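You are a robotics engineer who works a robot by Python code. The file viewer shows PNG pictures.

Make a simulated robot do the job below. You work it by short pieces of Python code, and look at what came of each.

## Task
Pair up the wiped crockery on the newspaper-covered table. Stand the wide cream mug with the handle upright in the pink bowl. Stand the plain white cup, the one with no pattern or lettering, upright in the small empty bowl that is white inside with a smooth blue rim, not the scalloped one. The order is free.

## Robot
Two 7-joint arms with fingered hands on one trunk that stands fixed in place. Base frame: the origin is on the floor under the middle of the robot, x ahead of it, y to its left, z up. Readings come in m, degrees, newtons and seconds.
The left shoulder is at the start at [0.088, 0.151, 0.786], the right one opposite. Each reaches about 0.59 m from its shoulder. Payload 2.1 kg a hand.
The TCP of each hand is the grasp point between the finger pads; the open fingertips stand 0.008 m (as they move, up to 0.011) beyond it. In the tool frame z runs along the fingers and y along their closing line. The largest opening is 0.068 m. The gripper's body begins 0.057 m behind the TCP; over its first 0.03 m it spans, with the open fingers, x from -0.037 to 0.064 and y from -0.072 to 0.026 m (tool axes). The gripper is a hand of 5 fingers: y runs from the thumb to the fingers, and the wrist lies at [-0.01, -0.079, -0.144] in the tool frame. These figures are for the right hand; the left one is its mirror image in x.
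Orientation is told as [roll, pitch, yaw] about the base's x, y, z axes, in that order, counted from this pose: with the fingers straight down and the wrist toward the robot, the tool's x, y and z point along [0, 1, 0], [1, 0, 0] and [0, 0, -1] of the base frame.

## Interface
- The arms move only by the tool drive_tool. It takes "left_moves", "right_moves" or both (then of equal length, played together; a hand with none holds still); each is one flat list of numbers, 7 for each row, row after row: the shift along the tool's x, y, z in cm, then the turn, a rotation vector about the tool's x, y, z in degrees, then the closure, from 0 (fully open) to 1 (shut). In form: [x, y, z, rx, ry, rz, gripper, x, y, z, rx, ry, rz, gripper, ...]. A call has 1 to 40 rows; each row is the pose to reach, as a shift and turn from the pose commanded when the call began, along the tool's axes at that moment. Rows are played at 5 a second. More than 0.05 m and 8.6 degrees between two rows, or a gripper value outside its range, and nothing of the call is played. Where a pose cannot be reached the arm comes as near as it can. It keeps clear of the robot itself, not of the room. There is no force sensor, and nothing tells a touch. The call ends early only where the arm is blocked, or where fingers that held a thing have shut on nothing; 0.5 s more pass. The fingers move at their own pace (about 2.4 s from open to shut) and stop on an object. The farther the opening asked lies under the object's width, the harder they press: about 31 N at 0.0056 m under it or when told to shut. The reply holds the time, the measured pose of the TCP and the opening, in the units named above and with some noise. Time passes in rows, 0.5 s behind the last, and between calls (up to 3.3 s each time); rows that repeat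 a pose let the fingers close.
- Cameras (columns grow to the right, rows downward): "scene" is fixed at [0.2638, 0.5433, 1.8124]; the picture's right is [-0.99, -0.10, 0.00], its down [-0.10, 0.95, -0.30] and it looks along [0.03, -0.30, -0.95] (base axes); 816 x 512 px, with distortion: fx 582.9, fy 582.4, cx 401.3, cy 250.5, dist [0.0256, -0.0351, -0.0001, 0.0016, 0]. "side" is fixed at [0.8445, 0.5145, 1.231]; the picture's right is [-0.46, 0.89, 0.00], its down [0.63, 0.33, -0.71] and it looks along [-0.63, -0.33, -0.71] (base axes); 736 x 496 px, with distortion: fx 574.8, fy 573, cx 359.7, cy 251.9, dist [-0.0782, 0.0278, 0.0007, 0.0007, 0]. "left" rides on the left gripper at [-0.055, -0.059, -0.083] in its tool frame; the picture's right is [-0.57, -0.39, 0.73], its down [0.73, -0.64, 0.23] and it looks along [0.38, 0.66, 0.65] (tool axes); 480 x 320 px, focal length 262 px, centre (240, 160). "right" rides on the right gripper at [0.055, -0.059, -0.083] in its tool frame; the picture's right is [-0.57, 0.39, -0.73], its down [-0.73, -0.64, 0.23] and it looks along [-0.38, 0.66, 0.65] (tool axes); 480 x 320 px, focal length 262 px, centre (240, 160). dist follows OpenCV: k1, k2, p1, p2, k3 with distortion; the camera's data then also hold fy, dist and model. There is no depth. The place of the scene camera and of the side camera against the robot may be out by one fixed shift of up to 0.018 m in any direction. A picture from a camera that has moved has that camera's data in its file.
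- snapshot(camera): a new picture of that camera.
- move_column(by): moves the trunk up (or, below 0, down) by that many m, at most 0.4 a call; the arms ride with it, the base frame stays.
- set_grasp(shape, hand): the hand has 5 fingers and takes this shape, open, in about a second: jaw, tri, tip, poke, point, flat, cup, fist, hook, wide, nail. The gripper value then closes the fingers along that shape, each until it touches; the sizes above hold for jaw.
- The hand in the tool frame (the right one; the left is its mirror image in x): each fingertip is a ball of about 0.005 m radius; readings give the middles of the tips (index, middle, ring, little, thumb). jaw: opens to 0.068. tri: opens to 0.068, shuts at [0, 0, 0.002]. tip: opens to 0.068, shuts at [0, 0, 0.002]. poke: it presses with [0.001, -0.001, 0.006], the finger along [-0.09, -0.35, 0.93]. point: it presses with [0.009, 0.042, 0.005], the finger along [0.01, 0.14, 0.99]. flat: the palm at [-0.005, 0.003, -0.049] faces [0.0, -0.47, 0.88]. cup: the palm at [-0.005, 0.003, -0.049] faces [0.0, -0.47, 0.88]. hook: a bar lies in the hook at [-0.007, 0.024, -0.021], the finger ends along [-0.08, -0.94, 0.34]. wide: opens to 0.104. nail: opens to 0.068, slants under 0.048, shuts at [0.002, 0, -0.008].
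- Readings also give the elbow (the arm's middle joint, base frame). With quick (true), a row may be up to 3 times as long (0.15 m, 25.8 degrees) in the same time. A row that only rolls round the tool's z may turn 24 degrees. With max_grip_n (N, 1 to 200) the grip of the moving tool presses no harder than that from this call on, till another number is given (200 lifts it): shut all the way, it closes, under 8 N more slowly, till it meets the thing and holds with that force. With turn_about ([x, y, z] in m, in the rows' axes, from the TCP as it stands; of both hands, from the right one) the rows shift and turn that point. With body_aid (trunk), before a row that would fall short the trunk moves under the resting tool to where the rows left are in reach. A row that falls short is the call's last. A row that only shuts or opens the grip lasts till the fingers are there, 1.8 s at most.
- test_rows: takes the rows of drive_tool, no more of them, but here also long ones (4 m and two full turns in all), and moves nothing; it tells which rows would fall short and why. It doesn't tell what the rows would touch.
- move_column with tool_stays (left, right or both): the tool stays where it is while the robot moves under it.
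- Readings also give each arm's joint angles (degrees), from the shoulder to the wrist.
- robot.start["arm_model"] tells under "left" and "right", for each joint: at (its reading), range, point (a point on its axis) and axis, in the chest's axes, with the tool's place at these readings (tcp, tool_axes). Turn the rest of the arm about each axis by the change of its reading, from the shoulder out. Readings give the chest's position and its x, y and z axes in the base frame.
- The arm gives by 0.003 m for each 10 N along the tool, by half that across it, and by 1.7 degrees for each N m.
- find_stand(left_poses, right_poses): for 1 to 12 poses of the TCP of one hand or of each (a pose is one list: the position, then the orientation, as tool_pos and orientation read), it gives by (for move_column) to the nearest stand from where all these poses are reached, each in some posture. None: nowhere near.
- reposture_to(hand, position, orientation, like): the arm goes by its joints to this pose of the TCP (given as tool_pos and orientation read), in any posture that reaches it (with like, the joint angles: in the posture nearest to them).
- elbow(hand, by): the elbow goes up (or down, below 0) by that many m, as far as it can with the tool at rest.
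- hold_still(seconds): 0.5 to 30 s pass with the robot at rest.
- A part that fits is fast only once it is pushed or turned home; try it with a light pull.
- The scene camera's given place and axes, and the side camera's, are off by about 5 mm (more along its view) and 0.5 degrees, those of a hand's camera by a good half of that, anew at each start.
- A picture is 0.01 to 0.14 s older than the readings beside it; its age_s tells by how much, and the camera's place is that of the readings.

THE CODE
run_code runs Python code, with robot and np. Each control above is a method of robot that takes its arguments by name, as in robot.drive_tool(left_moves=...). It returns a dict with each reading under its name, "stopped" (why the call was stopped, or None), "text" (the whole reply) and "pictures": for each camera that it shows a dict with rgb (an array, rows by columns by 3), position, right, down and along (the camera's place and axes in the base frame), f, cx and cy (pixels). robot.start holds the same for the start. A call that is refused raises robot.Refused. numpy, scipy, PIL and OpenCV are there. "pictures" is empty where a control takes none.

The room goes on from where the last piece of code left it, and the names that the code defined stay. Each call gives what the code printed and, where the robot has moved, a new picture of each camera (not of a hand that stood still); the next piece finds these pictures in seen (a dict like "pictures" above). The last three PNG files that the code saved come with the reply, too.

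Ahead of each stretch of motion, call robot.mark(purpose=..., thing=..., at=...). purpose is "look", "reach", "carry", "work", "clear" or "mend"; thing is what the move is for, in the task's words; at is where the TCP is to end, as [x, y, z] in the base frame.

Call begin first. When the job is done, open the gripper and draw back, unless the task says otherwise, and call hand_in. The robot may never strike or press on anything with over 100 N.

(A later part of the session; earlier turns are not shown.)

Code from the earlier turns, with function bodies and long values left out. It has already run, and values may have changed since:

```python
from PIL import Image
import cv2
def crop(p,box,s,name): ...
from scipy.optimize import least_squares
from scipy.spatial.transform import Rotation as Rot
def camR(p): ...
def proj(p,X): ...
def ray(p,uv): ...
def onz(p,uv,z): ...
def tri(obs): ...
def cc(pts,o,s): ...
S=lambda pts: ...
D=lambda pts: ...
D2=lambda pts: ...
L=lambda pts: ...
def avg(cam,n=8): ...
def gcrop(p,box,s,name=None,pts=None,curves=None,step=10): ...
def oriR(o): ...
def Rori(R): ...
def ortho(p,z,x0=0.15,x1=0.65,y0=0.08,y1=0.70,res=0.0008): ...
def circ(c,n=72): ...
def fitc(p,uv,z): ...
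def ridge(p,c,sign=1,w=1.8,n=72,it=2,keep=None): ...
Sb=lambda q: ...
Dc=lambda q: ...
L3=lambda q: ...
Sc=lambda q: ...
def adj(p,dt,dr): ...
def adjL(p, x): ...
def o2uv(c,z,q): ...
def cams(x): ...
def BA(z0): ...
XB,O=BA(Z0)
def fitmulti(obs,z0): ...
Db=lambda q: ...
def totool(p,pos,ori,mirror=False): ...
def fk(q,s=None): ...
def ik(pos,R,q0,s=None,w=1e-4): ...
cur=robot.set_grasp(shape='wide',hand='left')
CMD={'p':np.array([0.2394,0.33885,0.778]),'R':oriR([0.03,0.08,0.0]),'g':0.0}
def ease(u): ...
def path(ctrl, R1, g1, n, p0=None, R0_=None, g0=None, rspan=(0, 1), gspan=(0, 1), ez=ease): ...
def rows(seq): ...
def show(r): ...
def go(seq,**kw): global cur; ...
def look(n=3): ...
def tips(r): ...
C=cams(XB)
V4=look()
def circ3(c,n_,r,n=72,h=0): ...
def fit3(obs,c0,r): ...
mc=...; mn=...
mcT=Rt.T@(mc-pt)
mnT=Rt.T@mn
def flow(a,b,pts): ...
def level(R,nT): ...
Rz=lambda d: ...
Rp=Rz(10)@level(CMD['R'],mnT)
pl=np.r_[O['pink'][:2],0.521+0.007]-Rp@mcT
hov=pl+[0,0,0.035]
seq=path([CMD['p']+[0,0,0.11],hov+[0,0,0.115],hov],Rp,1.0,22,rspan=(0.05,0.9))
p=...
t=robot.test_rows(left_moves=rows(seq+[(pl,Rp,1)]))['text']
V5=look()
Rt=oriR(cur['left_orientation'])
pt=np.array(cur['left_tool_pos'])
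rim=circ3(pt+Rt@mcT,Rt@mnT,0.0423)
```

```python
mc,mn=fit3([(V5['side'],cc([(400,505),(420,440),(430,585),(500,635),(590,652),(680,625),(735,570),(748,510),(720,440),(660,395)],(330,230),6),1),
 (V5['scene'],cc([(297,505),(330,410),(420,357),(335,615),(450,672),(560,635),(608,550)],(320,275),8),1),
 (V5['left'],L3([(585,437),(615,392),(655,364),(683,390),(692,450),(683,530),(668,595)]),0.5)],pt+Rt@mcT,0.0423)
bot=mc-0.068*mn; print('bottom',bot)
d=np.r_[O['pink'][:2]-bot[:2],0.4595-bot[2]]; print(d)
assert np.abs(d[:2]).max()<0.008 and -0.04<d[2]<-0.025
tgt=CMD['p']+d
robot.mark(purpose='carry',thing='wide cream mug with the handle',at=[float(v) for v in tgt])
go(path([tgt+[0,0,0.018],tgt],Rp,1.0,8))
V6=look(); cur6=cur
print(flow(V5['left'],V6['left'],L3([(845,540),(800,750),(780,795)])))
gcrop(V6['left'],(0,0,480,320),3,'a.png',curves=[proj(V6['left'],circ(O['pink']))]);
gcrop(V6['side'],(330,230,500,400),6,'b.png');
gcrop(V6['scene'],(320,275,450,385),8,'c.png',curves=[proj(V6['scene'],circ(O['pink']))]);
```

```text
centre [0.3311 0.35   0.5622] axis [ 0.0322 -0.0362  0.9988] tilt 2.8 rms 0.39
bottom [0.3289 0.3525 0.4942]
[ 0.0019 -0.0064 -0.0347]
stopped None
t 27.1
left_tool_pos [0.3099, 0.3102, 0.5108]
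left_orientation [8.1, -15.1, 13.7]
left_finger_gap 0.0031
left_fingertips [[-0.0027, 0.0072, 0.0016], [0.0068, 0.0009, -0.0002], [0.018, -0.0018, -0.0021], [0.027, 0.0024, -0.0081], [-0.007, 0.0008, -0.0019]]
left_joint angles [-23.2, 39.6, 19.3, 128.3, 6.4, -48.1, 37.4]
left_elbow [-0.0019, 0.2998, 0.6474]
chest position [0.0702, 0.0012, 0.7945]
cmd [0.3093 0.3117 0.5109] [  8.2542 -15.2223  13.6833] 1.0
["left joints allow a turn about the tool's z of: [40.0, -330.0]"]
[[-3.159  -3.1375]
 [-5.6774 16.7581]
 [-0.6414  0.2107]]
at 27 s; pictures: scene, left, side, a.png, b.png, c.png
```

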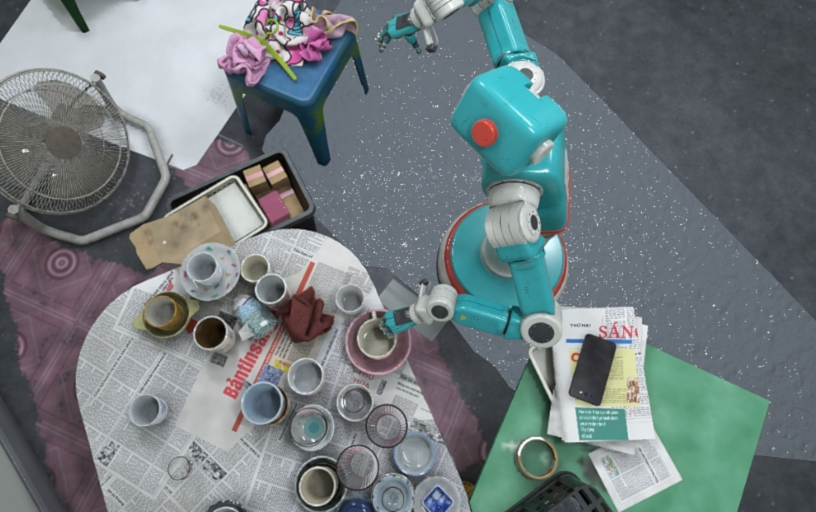

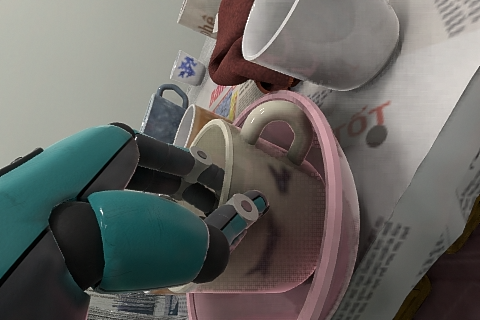

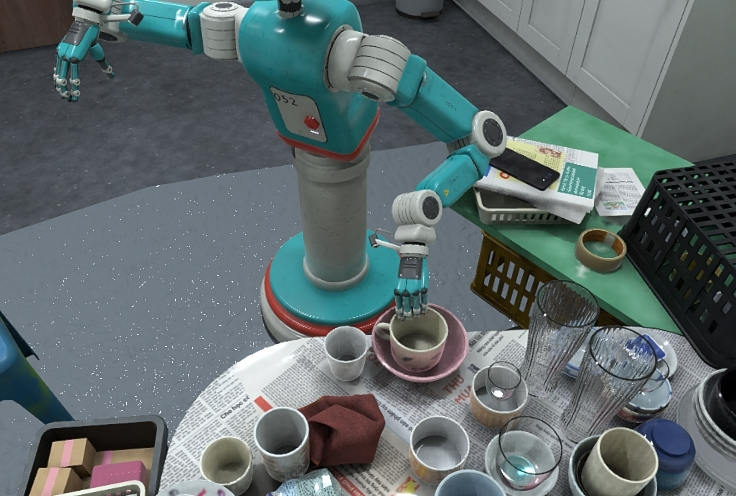

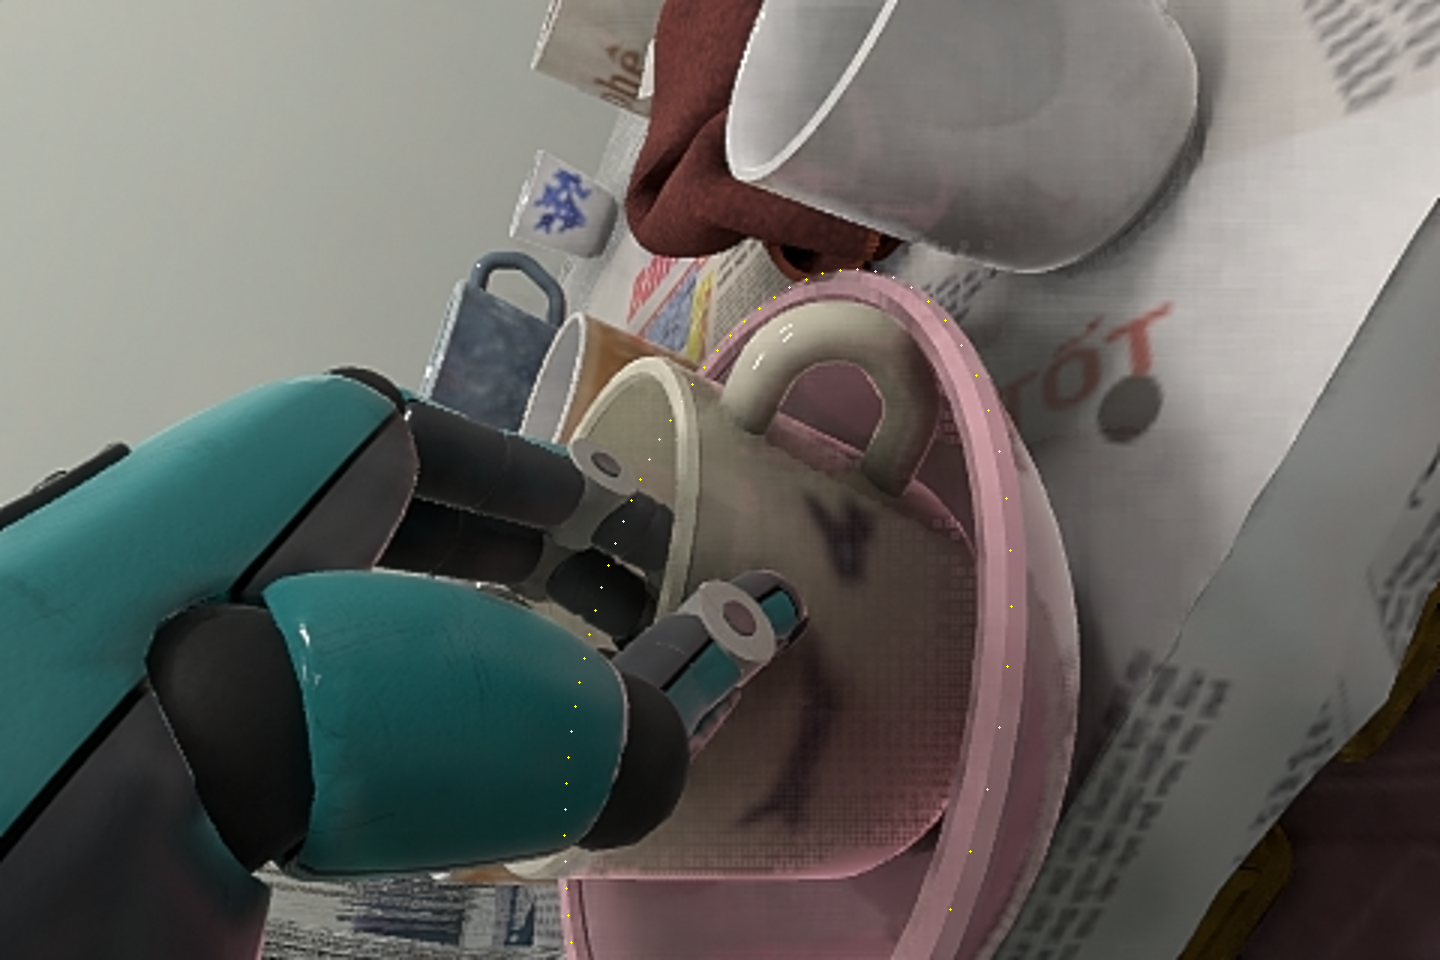

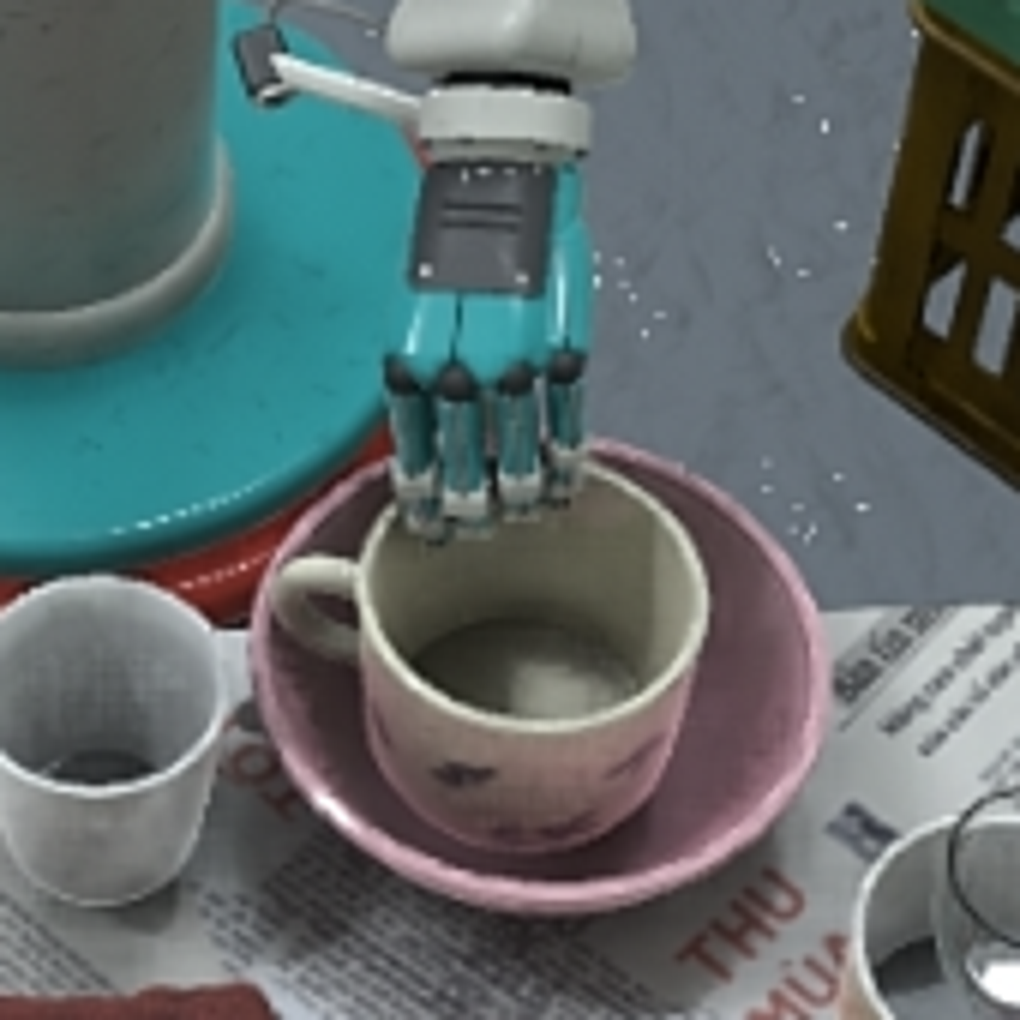

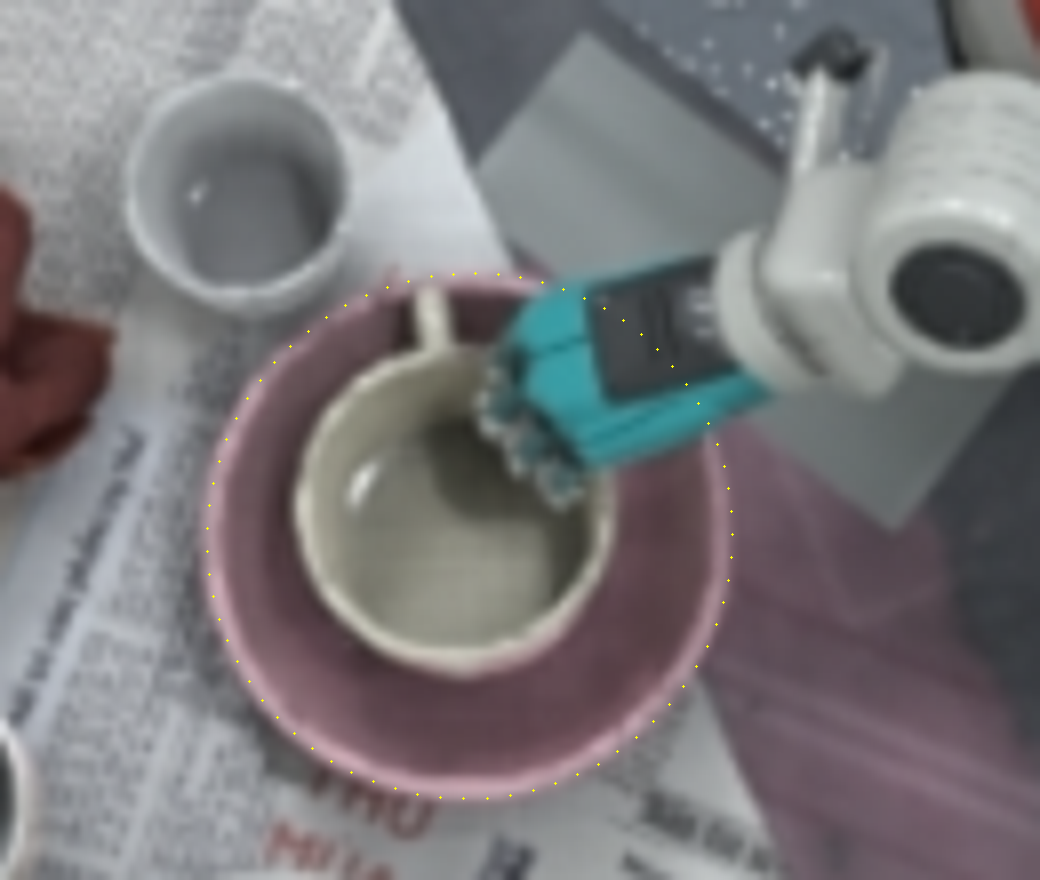

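```python
mc,mn=fit3([(V6['side'],cc([(365,580),(385,515),(395,662),(465,712),(550,727),(640,703),(690,650),(703,590),(675,520),(615,473)],(330,230),6),1),
 (V6['scene'],cc([(303,500),(335,410),(420,355),(340,610),(455,665),(560,625),(607,530)],(320,275),8),1),
 (V6['left'],L3([(582,437),(613,392),(653,362),(683,388),(692,450),(683,530),(668,595)]),0.5)],[0.333,0.343,0.527],0.0423)
print(mc-0.068*mn)
def ana(a,b,box,s):
    x=gcrop(a,box,s).mean(2); y=gcrop(b,box,s).mean(2); return np.dstack([x,y,y]).astype(np.uint8)
Image.fromarray(ana(V5['left'],V6['left'],(160,90,350,310),5)).save('a.png')
Image.fromarray(ana(V4['side'],V6['side'],(310,280,500,400),7)).save('b.png')
Image.fromarray(ana(V4['scene'],V6['scene'],(320,275,450,385),8)).save('c.png')
```

```text
centre [0.3331 0.3429 0.5284] axis [ 0.0223 -0.0358  0.9991] tilt 2.4 rms 0.47
[0.3316 0.3454 0.4605]
at 27 s; pictures: a.png, b.png, c.png
```

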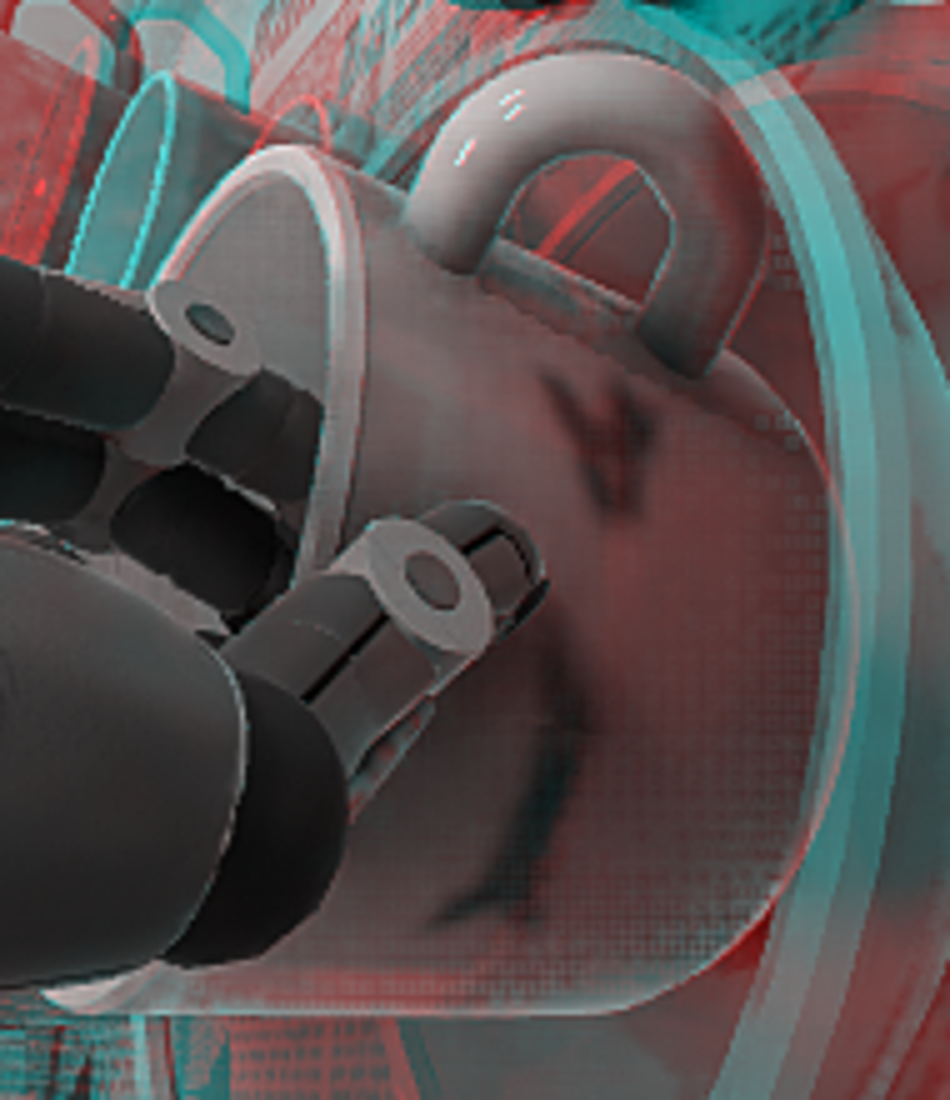

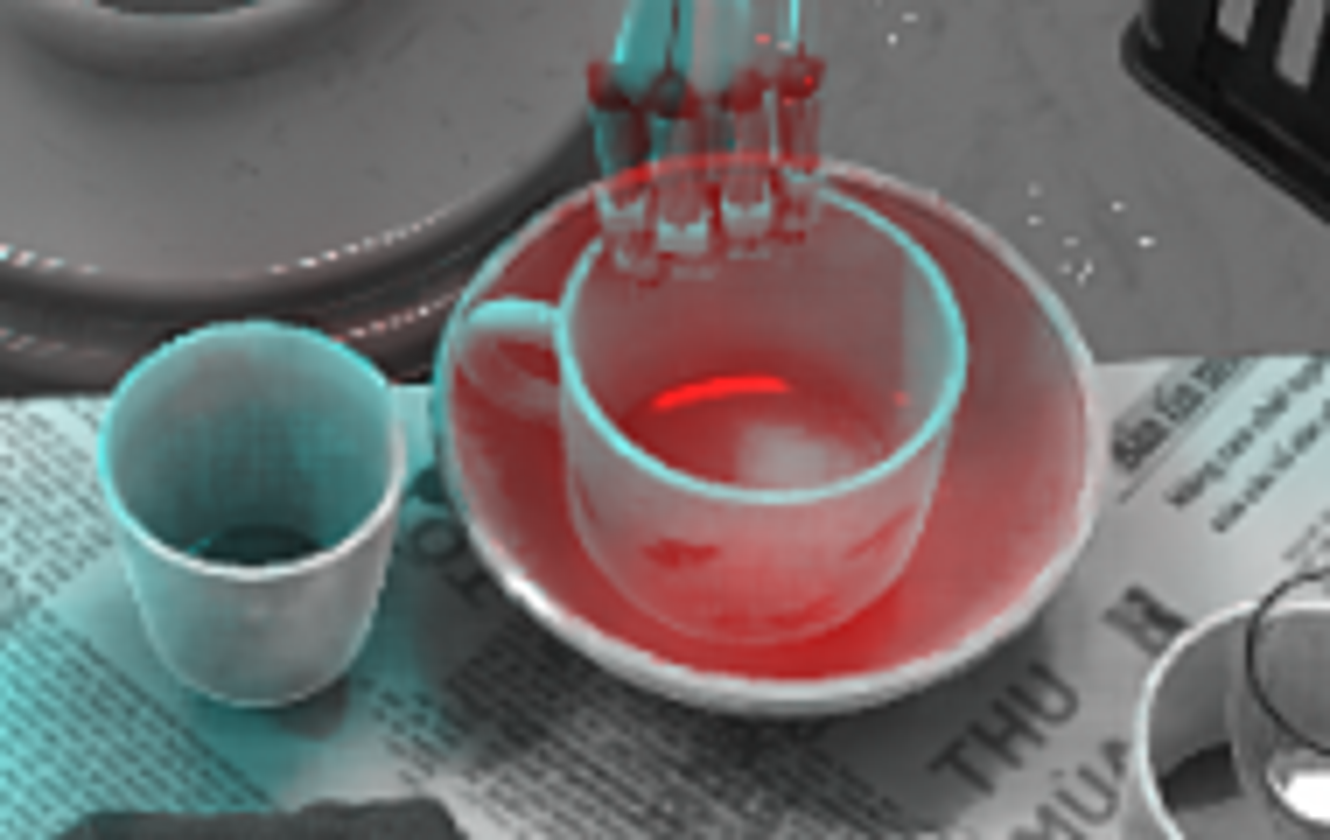

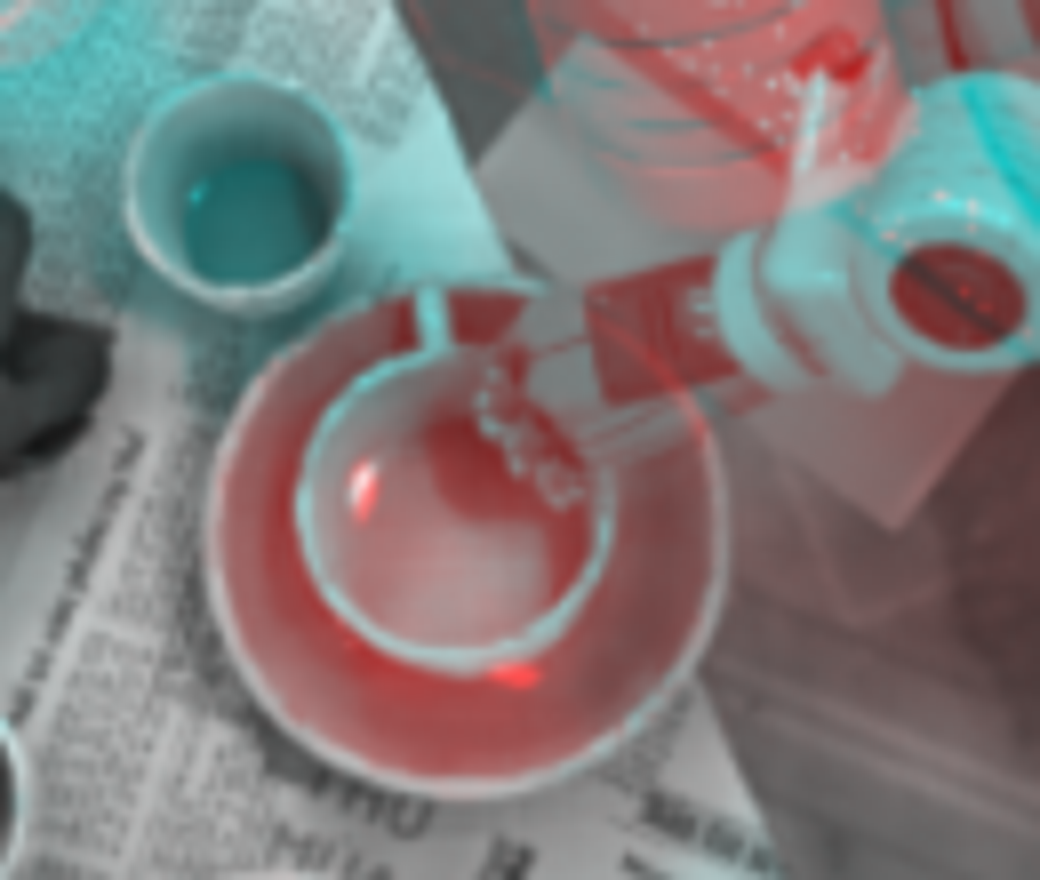

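```python
Rt=oriR(cur['left_orientation']); pt=np.array(cur['left_tool_pos'])
X,e=tri([(V6['side'],cc((262,62),(330,230),6)),(V6['scene'],cc((832,55),(320,275),8))]); print('cam body',Rt.T@(X-pt),e)
O['blue'],e=fitmulti([(C['scene'],Sc([(520,515),(665,363),(807,515),(665,668),(562,625),(767,620),(767,405)])),(C['side'],Db([(205,490),(250,510),(295,532),(425,162),(460,178)]))],0.49); print('blue',O['blue'],e)
O['scal'],e=fitmulti([(C['scene'],Sc([(370,815),(515,668),(652,828),(415,715),(615,715)])),(C['side'],Db([(765,835),(840,878),(950,897),(1045,877),(1135,745),(1100,630),(1010,530)]))],0.5)
O['shot2'],e=fitmulti([(C['scene'],Sc([(433,835),(510,750),(587,835),(510,918)])),(C['side'],Db([(1050,440),(1112,540),(1085,610),(1010,630),(950,620)]))],0.55); print(O['shot2'])
def seg(a,b,r,n=6): return [np.r_[np.array(a)+(np.array(b)-np.array(a))*t,r] for t in np.linspace(0,1,n)]
def hand(y):
    H={'fing':seg((-.008,.018,-.054),(-.004,y,0),.008)+seg((.008,.022,-.052),(.008,y+.003,-.02),.008)+seg((.008,y+.003,-.02),(.008,y,0),.007)+seg((.032,.015,-.058),(.029,y,-.013),.007),
       'thumb':seg((-.005,-.02,-.064),(-.003,-.03,-.035),.012)+seg((-.003,-.03,-.033),(0,-y,0),.008),
       'palm':seg((-.004,.012,-.06),(0,-.025,-.105),.014)+seg((.026,.008,-.062),(.02,-.025,-.105),.014),
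       'cam':[np.array([-.058,-.063,-.088,.016])]+seg((-.058,-.063,-.095),(-.01,-.045,-.125),.008),
       'wrist':seg((.01,-.03,-.115),(.01,-.046,-.135),.03)+[np.array([.01,-.079,-.144,.05])]}
    return {k:np.array(v) for k,v in H.items()}
def dcyl(S_,o,rb=None):
    rt=o[3]+0.0015; rb=rt if rb is None else rb
    r=np.interp(S_[:,2],[0.453,o[2]],[rb,rt]); dr=np.hypot(S_[:,0]-o[0],S_[:,1]-o[1])-r; dz=S_[:,2]-o[2]
    return (np.where(dz>0,np.hypot(np.maximum(dr,0),dz),dr)-S_[:,3]).min()
def clear(p,R,y,objs=(('g1',.03),('g2',.03),('shot2',None))):
    out={}
    for k,v in hand(y).items():
        S_=np.c_[p+v[:,:3]@R.T,v[:,3]]; out[k]=int(round(1000*min(dcyl(S_,O[n],rb) for n,rb in objs)))
    return out
for o in[(0,-3,40),(0,-3,45),(0,-3,50),(0,-3,55),(-8,-4,45),(-8,-4,50),(-8,-4,55),(-8,-8,48),(-8,-4,60),(-14,-5,58)]:
    R=oriR(o); p=np.r_[O['blue'][:2],0.514]-0.005*oriR([0,0,o[2]])[:,0]
    w=p+R@[.01,-.079,-.144]
    away=np.array([-0.8,0.6,0])
    sq=[(np.array([0.2,0.4,0.6]),R,0.4),(p+[0,0,0.055]+0.03*away,R,0.4),(p+[0,0,0.05]+0.01*away,R,0.4),(p,R,0.4)]
    print(o,clear(p,R,0.05),round(np.linalg.norm(w-[0.088,0.151,0.786]),4),robot.test_rows(left_moves=rows(sq))['text'].split('left fingertips')[0][:300])
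```

```text
cam body [-0.0591 -0.0673 -0.098 ] [array([-0.5, -0.2]), array([0. , 0.4])]
blue [0.2279 0.576  0.4976 0.0442] 0.0004509558775217188
[0.265  0.6653 0.5546 0.0221]
(0, -3, 40) {'fing': 11, 'thumb': 28, 'palm': 17, 'cam': 31, 'wrist': 27} 0.4022 every row is in reach

(0, -3, 45) {'fing': 11, 'thumb': 26, 'palm': 17, 'cam': 25, 'wrist': 24} 0.3977 every row is in reach

(0, -3, 50) {'fing': 13, 'thumb': 24, 'palm': 18, 'cam': 18, 'wrist': 22} 0.3937 every row is in reach

(0, -3, 55) {'fing': 14, 'thumb': 22, 'palm': 18, 'cam': 11, 'wrist': 19} 0.3904 every row is in reach

(-8, -4, 45) {'fing': 11, 'thumb': 35, 'palm': 26, 'cam': 29, 'wrist': 39} 0.4081 every row is in reach

(-8, -4, 50) {'fing': 12, 'thumb': 33, 'palm': 26, 'cam': 23, 'wrist': 37} 0.4024 every row is in reach

(-8, -4, 55) {'fing': 14, 'thumb': 31, 'palm': 27, 'cam': 17, 'wrist': 35} 0.3973 every row is in reach

(-8, -8, 48) {'fing': 13, 'thumb': 35, 'palm': 26, 'cam': 32, 'wrist': 42} 0.3997 every row is in reach

(-8, -4, 60) {'fing': 13, 'thumb': 28, 'palm': 28, 'cam': 11, 'wrist': 32} 0.3927 every row is in reach

(-14, -5, 58) {'fing': 13, 'thumb': 35, 'palm': 34, 'cam': 19, 'wrist': 45} 0.3997 every row is in reach
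at 27 s; pictures: scene, side
```

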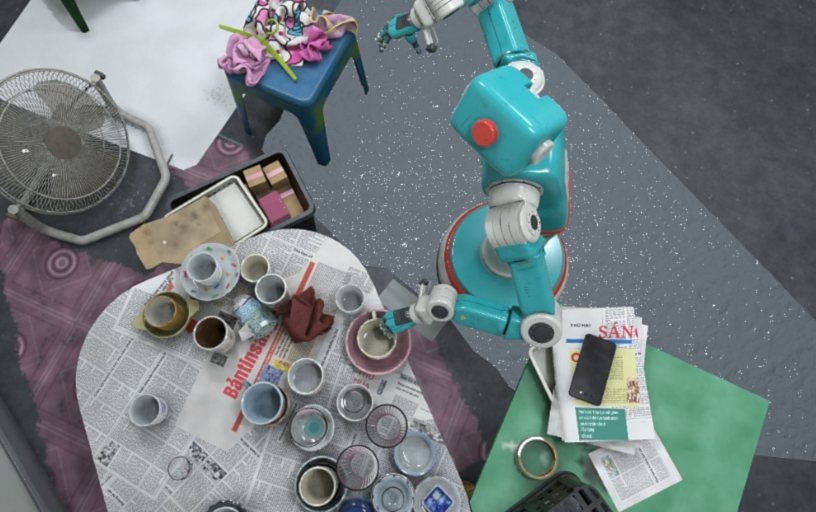

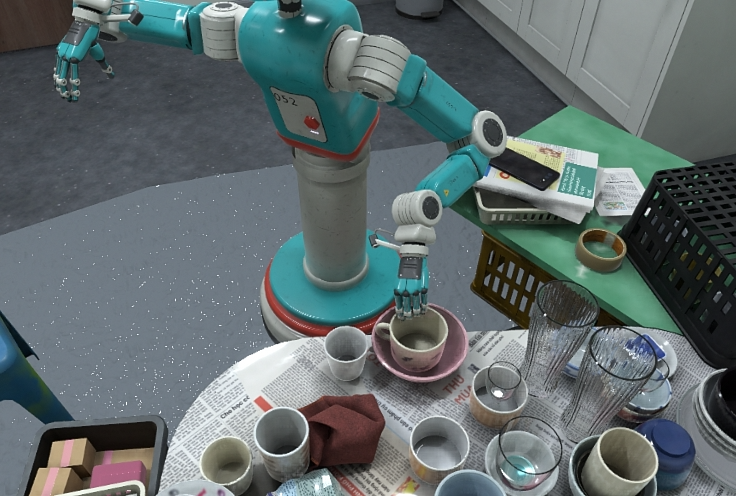

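```python
p1=CMD['p']+[-0.0005,0.001,-0.002]
go([(CMD['p']*0.4+p1*0.6,Rp,1.0),(p1,Rp,1.0)])
xh=oriR([0,0,13.7])[:,0]
p2=p1+0.002*xh+[0,0,0.001]; p3=p1+0.005*xh+[0.004,0,0.047]
robot.mark(purpose='clear',thing='wide cream mug with the handle',at=[float(v) for v in p3])
seq=[(p1,Rp,0.93),(p1,Rp,0.87),(p1,Rp,0.81),(p1+0.001*xh,Rp,0.76),(p2,Rp,0.73)]
seq+=path([p1+0.005*xh+[0,0,0.02],p3],Rp,0.55,6,p0=p2,g0=0.73)
go(seq)
V7=look(); cur7=cur
gcrop(V7['left'],(0,0,480,320),3,'a.png',curves=[proj(V7['left'],circ(O['pink'])),proj(V7['left'],circ(O['cup']))]);
gcrop(V7['side'],(330,230,500,400),6,'b.png');
gcrop(V7['scene'],(320,275,450,385),8,'c.png',curves=[proj(V7['scene'],circ(O['pink']))]);
print('cloth',tri([(C['scene'],Sb((440,612))),(C['side'],Dc((778,525)))]),tri([(C['scene'],Sb((345,490))),(C['left'],L((685,350)))]),tri([(C['scene'],Sb((165,470))),(C['side'],Dc((470,655)))]))
```

```text
stopped None
t 27.6
left_tool_pos [0.3094, 0.3107, 0.5104]
left_orientation [8.1, -15.1, 13.7]
left_finger_gap 0.0036
left_fingertips [[-0.0027, 0.0072, 0.0016], [0.0068, 0.0009, -0.0002], [0.018, -0.0018, -0.0021], [0.027, 0.0024, -0.0081], [-0.0073, 0.0013, -0.0026]]
left_joint angles [-23.4, 39.5, 19.4, 128.2, 6.4, -47.7, 37.4]
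left_elbow [-0.0004, 0.2951, 0.6478]
chest position [0.07, 0.001, 0.7946]
cmd [0.3088 0.3127 0.5089] [  8.2542 -15.2223  13.6833] 1.0
["left joints allow a turn about the tool's z of: [40.0, -330.0]"]
stopped None
t 30.7
left_tool_pos [0.3098, 0.3171, 0.5549]
left_orientation [8.1, -15.1, 13.9]
left_finger_gap 0.0472
left_fingertips [[-0.0035, 0.0282, 0.003], [0.0082, 0.0282, 0.0037], [0.0187, 0.0267, -0.0004], [0.0281, 0.0272, -0.0085], [-0.0007, -0.0289, 0.0018]]
left_joint angles [-27.6, 45.9, 29.2, 135.6, 15.5, -55.0, 38.6]
left_elbow [0.0018, 0.3162, 0.6688]
chest position [0.0701, 0.0004, 0.794]
cmd [0.3116 0.3175 0.5559] [  8.2542 -15.2223  13.6833] 0.55
["left joints allow a turn about the tool's z of: [40.0, -350.0]"]
cloth (array([0.443 , 0.3079, 0.4797]), [array([-0. ,  4.2]), array([-6.1, -2.8])]) (array([0.4807, 0.2614, 0.4842]), [array([0. , 0.2]), array([ 0.1, -0.3])]) (array([0.5353, 0.2683, 0.5124]), [array([0.1, 1. ]), array([-1.5, -0.6])])
at 31 s; pictures: scene, left, side, a.png, b.png, c.png
```

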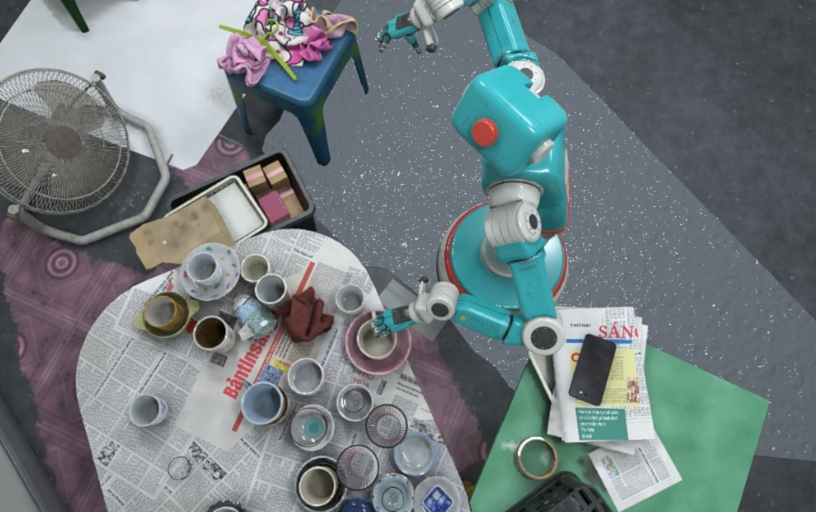

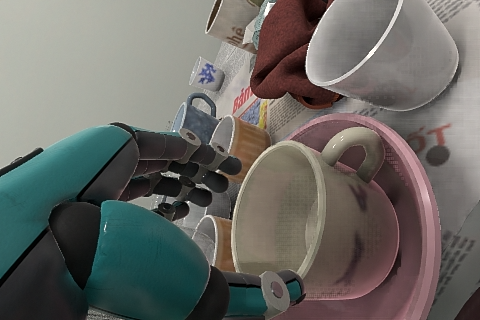

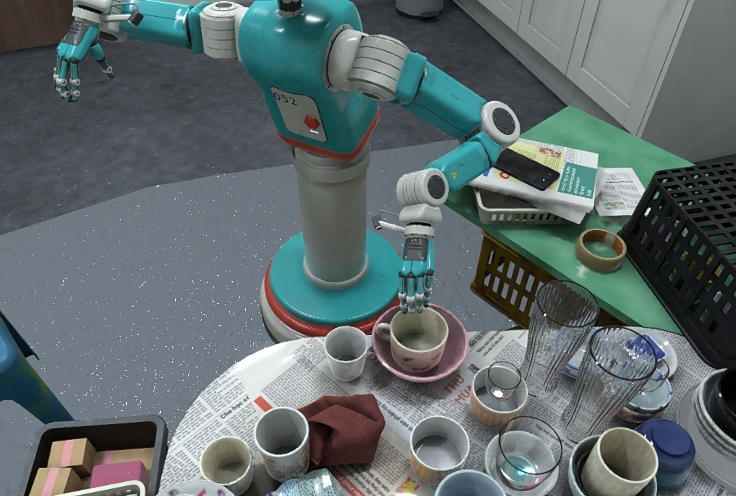

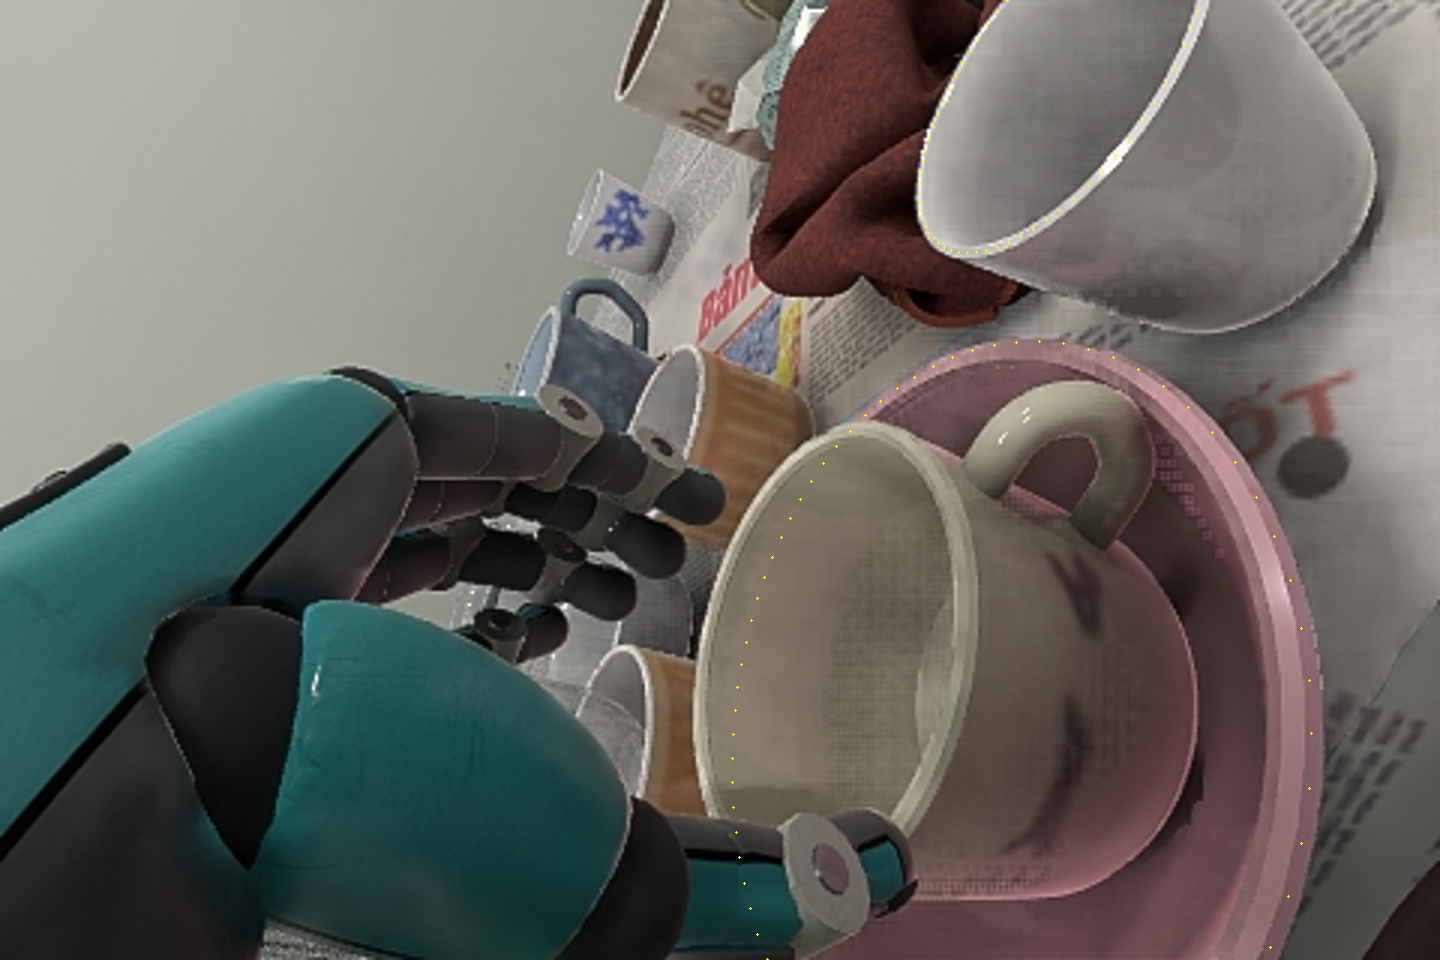

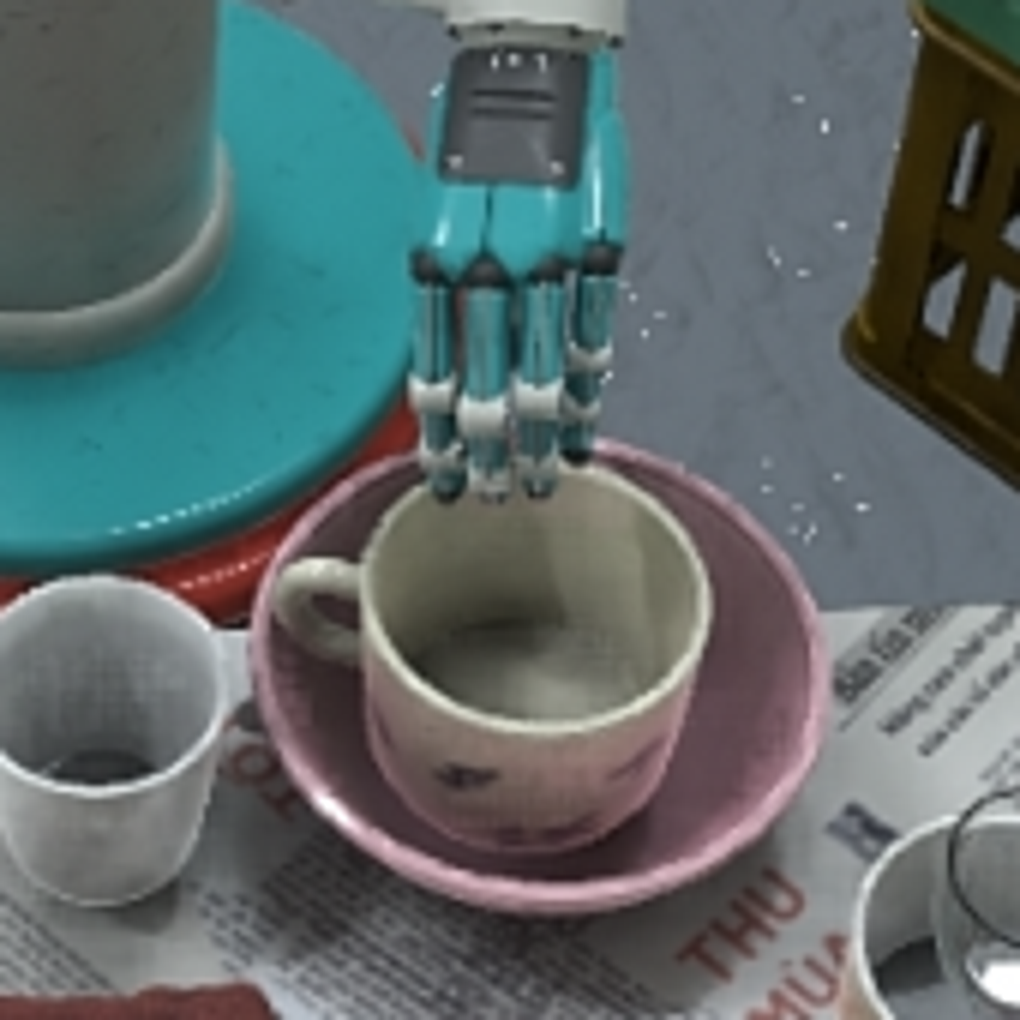

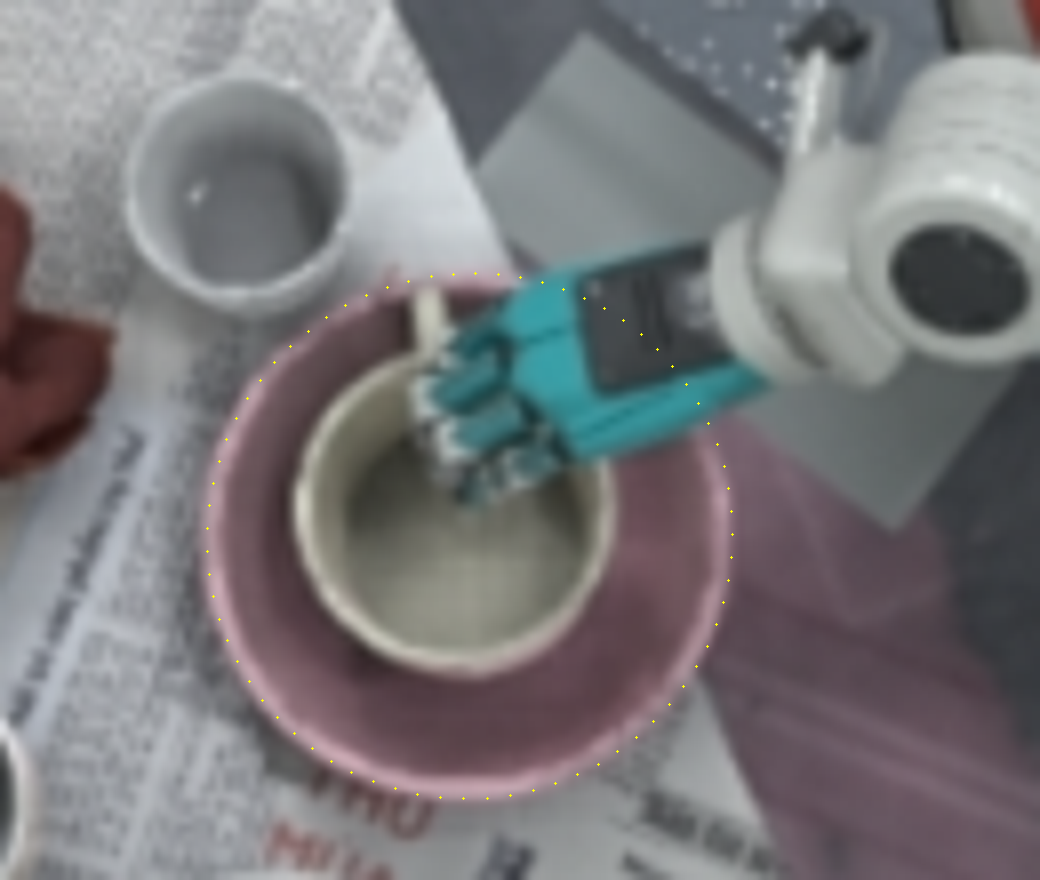

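```python
Rc=oriR([-8,-5,35])
gc=O['cup'][:3]-Rc@[0.005,0.002,-0.0135]
seq=path([[0.37,0.28,0.575],gc+[0,0,0.06],gc+[0,0,0.05],gc+[0,0,0.04],gc],Rc,0.08,15,rspan=(0,0.75),gspan=(0,0.55))
O['mug2']=np.array([0.333,0.343,0.528,0.0423])
ok=True
for p,R,g in seq:
    y=0.005+0.052*(1-g); T=p+np.array([[-.004,y,0],[.008,y,0],[.018,y,-.002],[.029,y-.004,-.014],[0,-y,-.002]])@R.T; T=np.c_[T,np.full(5,.005)]
    a,b=dcyl(T,O['cup']),dcyl(T,O['mug2']); print(p,round(g,2),round(a,4),round(b,4)); ok&=min(a,b)>0.008
t=robot.test_rows(left_moves=rows(seq))['text']; print(t)
assert ok and t.startswith('every row')
robot.mark(purpose='reach',thing='plain white cup',at=[float(v) for v in gc])
go(seq)
V8=look(); cur8=cur
gcrop(V8['left'],(0,0,480,320),3,'a.png',pts=proj(V8['left'],tips(cur)),curves=[proj(V8['left'],circ(O['cup']))]);
gcrop(V8['side'],(270,250,430,410),6,'b.png',pts=proj(V8['side'],tips(cur)));
gcrop(V8['scene'],(295,245,425,355),8,'c.png',pts=proj(V8['scene'],tips(cur)));
```

```text
[0.313  0.3166 0.5564] 0.54 0.0648 0.0219
[0.3173 0.3138 0.5578] 0.51 0.0616 0.0228
[0.3243 0.3092 0.5598] 0.47 0.0572 0.0245
[0.3337 0.303  0.5621] 0.41 0.0528 0.0275
[0.3451 0.2954 0.5644] 0.34 0.0499 0.0324
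[0.358  0.2867 0.5662] 0.25 0.0491 0.0397
[0.3719 0.2772 0.567 ] 0.17 0.0491 0.0496
[0.3859 0.2673 0.5661] 0.08 0.0463 0.0616
[0.399  0.2579 0.5616] 0.08 0.0382 0.0671
[0.4068 0.2522 0.5498] 0.08 0.0281 0.064
[0.4083 0.2512 0.5361] 0.08 0.0188 0.0596
[0.4084 0.2511 0.5246] 0.08 0.0145 0.0568
[0.4084 0.2511 0.516 ] 0.08 0.0134 0.0559
[0.4084 0.2511 0.5107] 0.08 0.0134 0.0559
[0.4084 0.2511 0.5089] 0.08 0.0134 0.0559
every row is in reach
left fingertips at the last pose, as now bent (base frame): [[0.434, 0.263, 0.509], [0.427, 0.273, 0.507], [0.421, 0.282, 0.509], [0.414, 0.289, 0.515], [0.385, 0.234, 0.504]]
stopped None
t 34.2
left_tool_pos [0.4089, 0.2513, 0.5101]
left_orientation [-7.8, -5.0, 34.8]
left_finger_gap 0.0888
left_fingertips [[-0.0039, 0.0503, -0.0042], [0.0078, 0.0528, -0.006], [0.0179, 0.0532, -0.0075], [0.0287, 0.0489, -0.0218], [-0.0005, -0.0533, -0.0072]]
left_joint angles [20.9, 38.1, -10.5, 111.4, 8.1, -73.8, 59.5]
left_elbow [0.1217, 0.2809, 0.6156]
chest position [0.0705, 0.0003, 0.7939]
cmd [0.4084 0.2511 0.5089] [-8. -5. 35.] 0.08000000000000002
["left joints allow a turn about the tool's z of: [60.0, -180.0]"]
at 39 s; pictures: scene, left, side, a.png, b.png, c.png
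```

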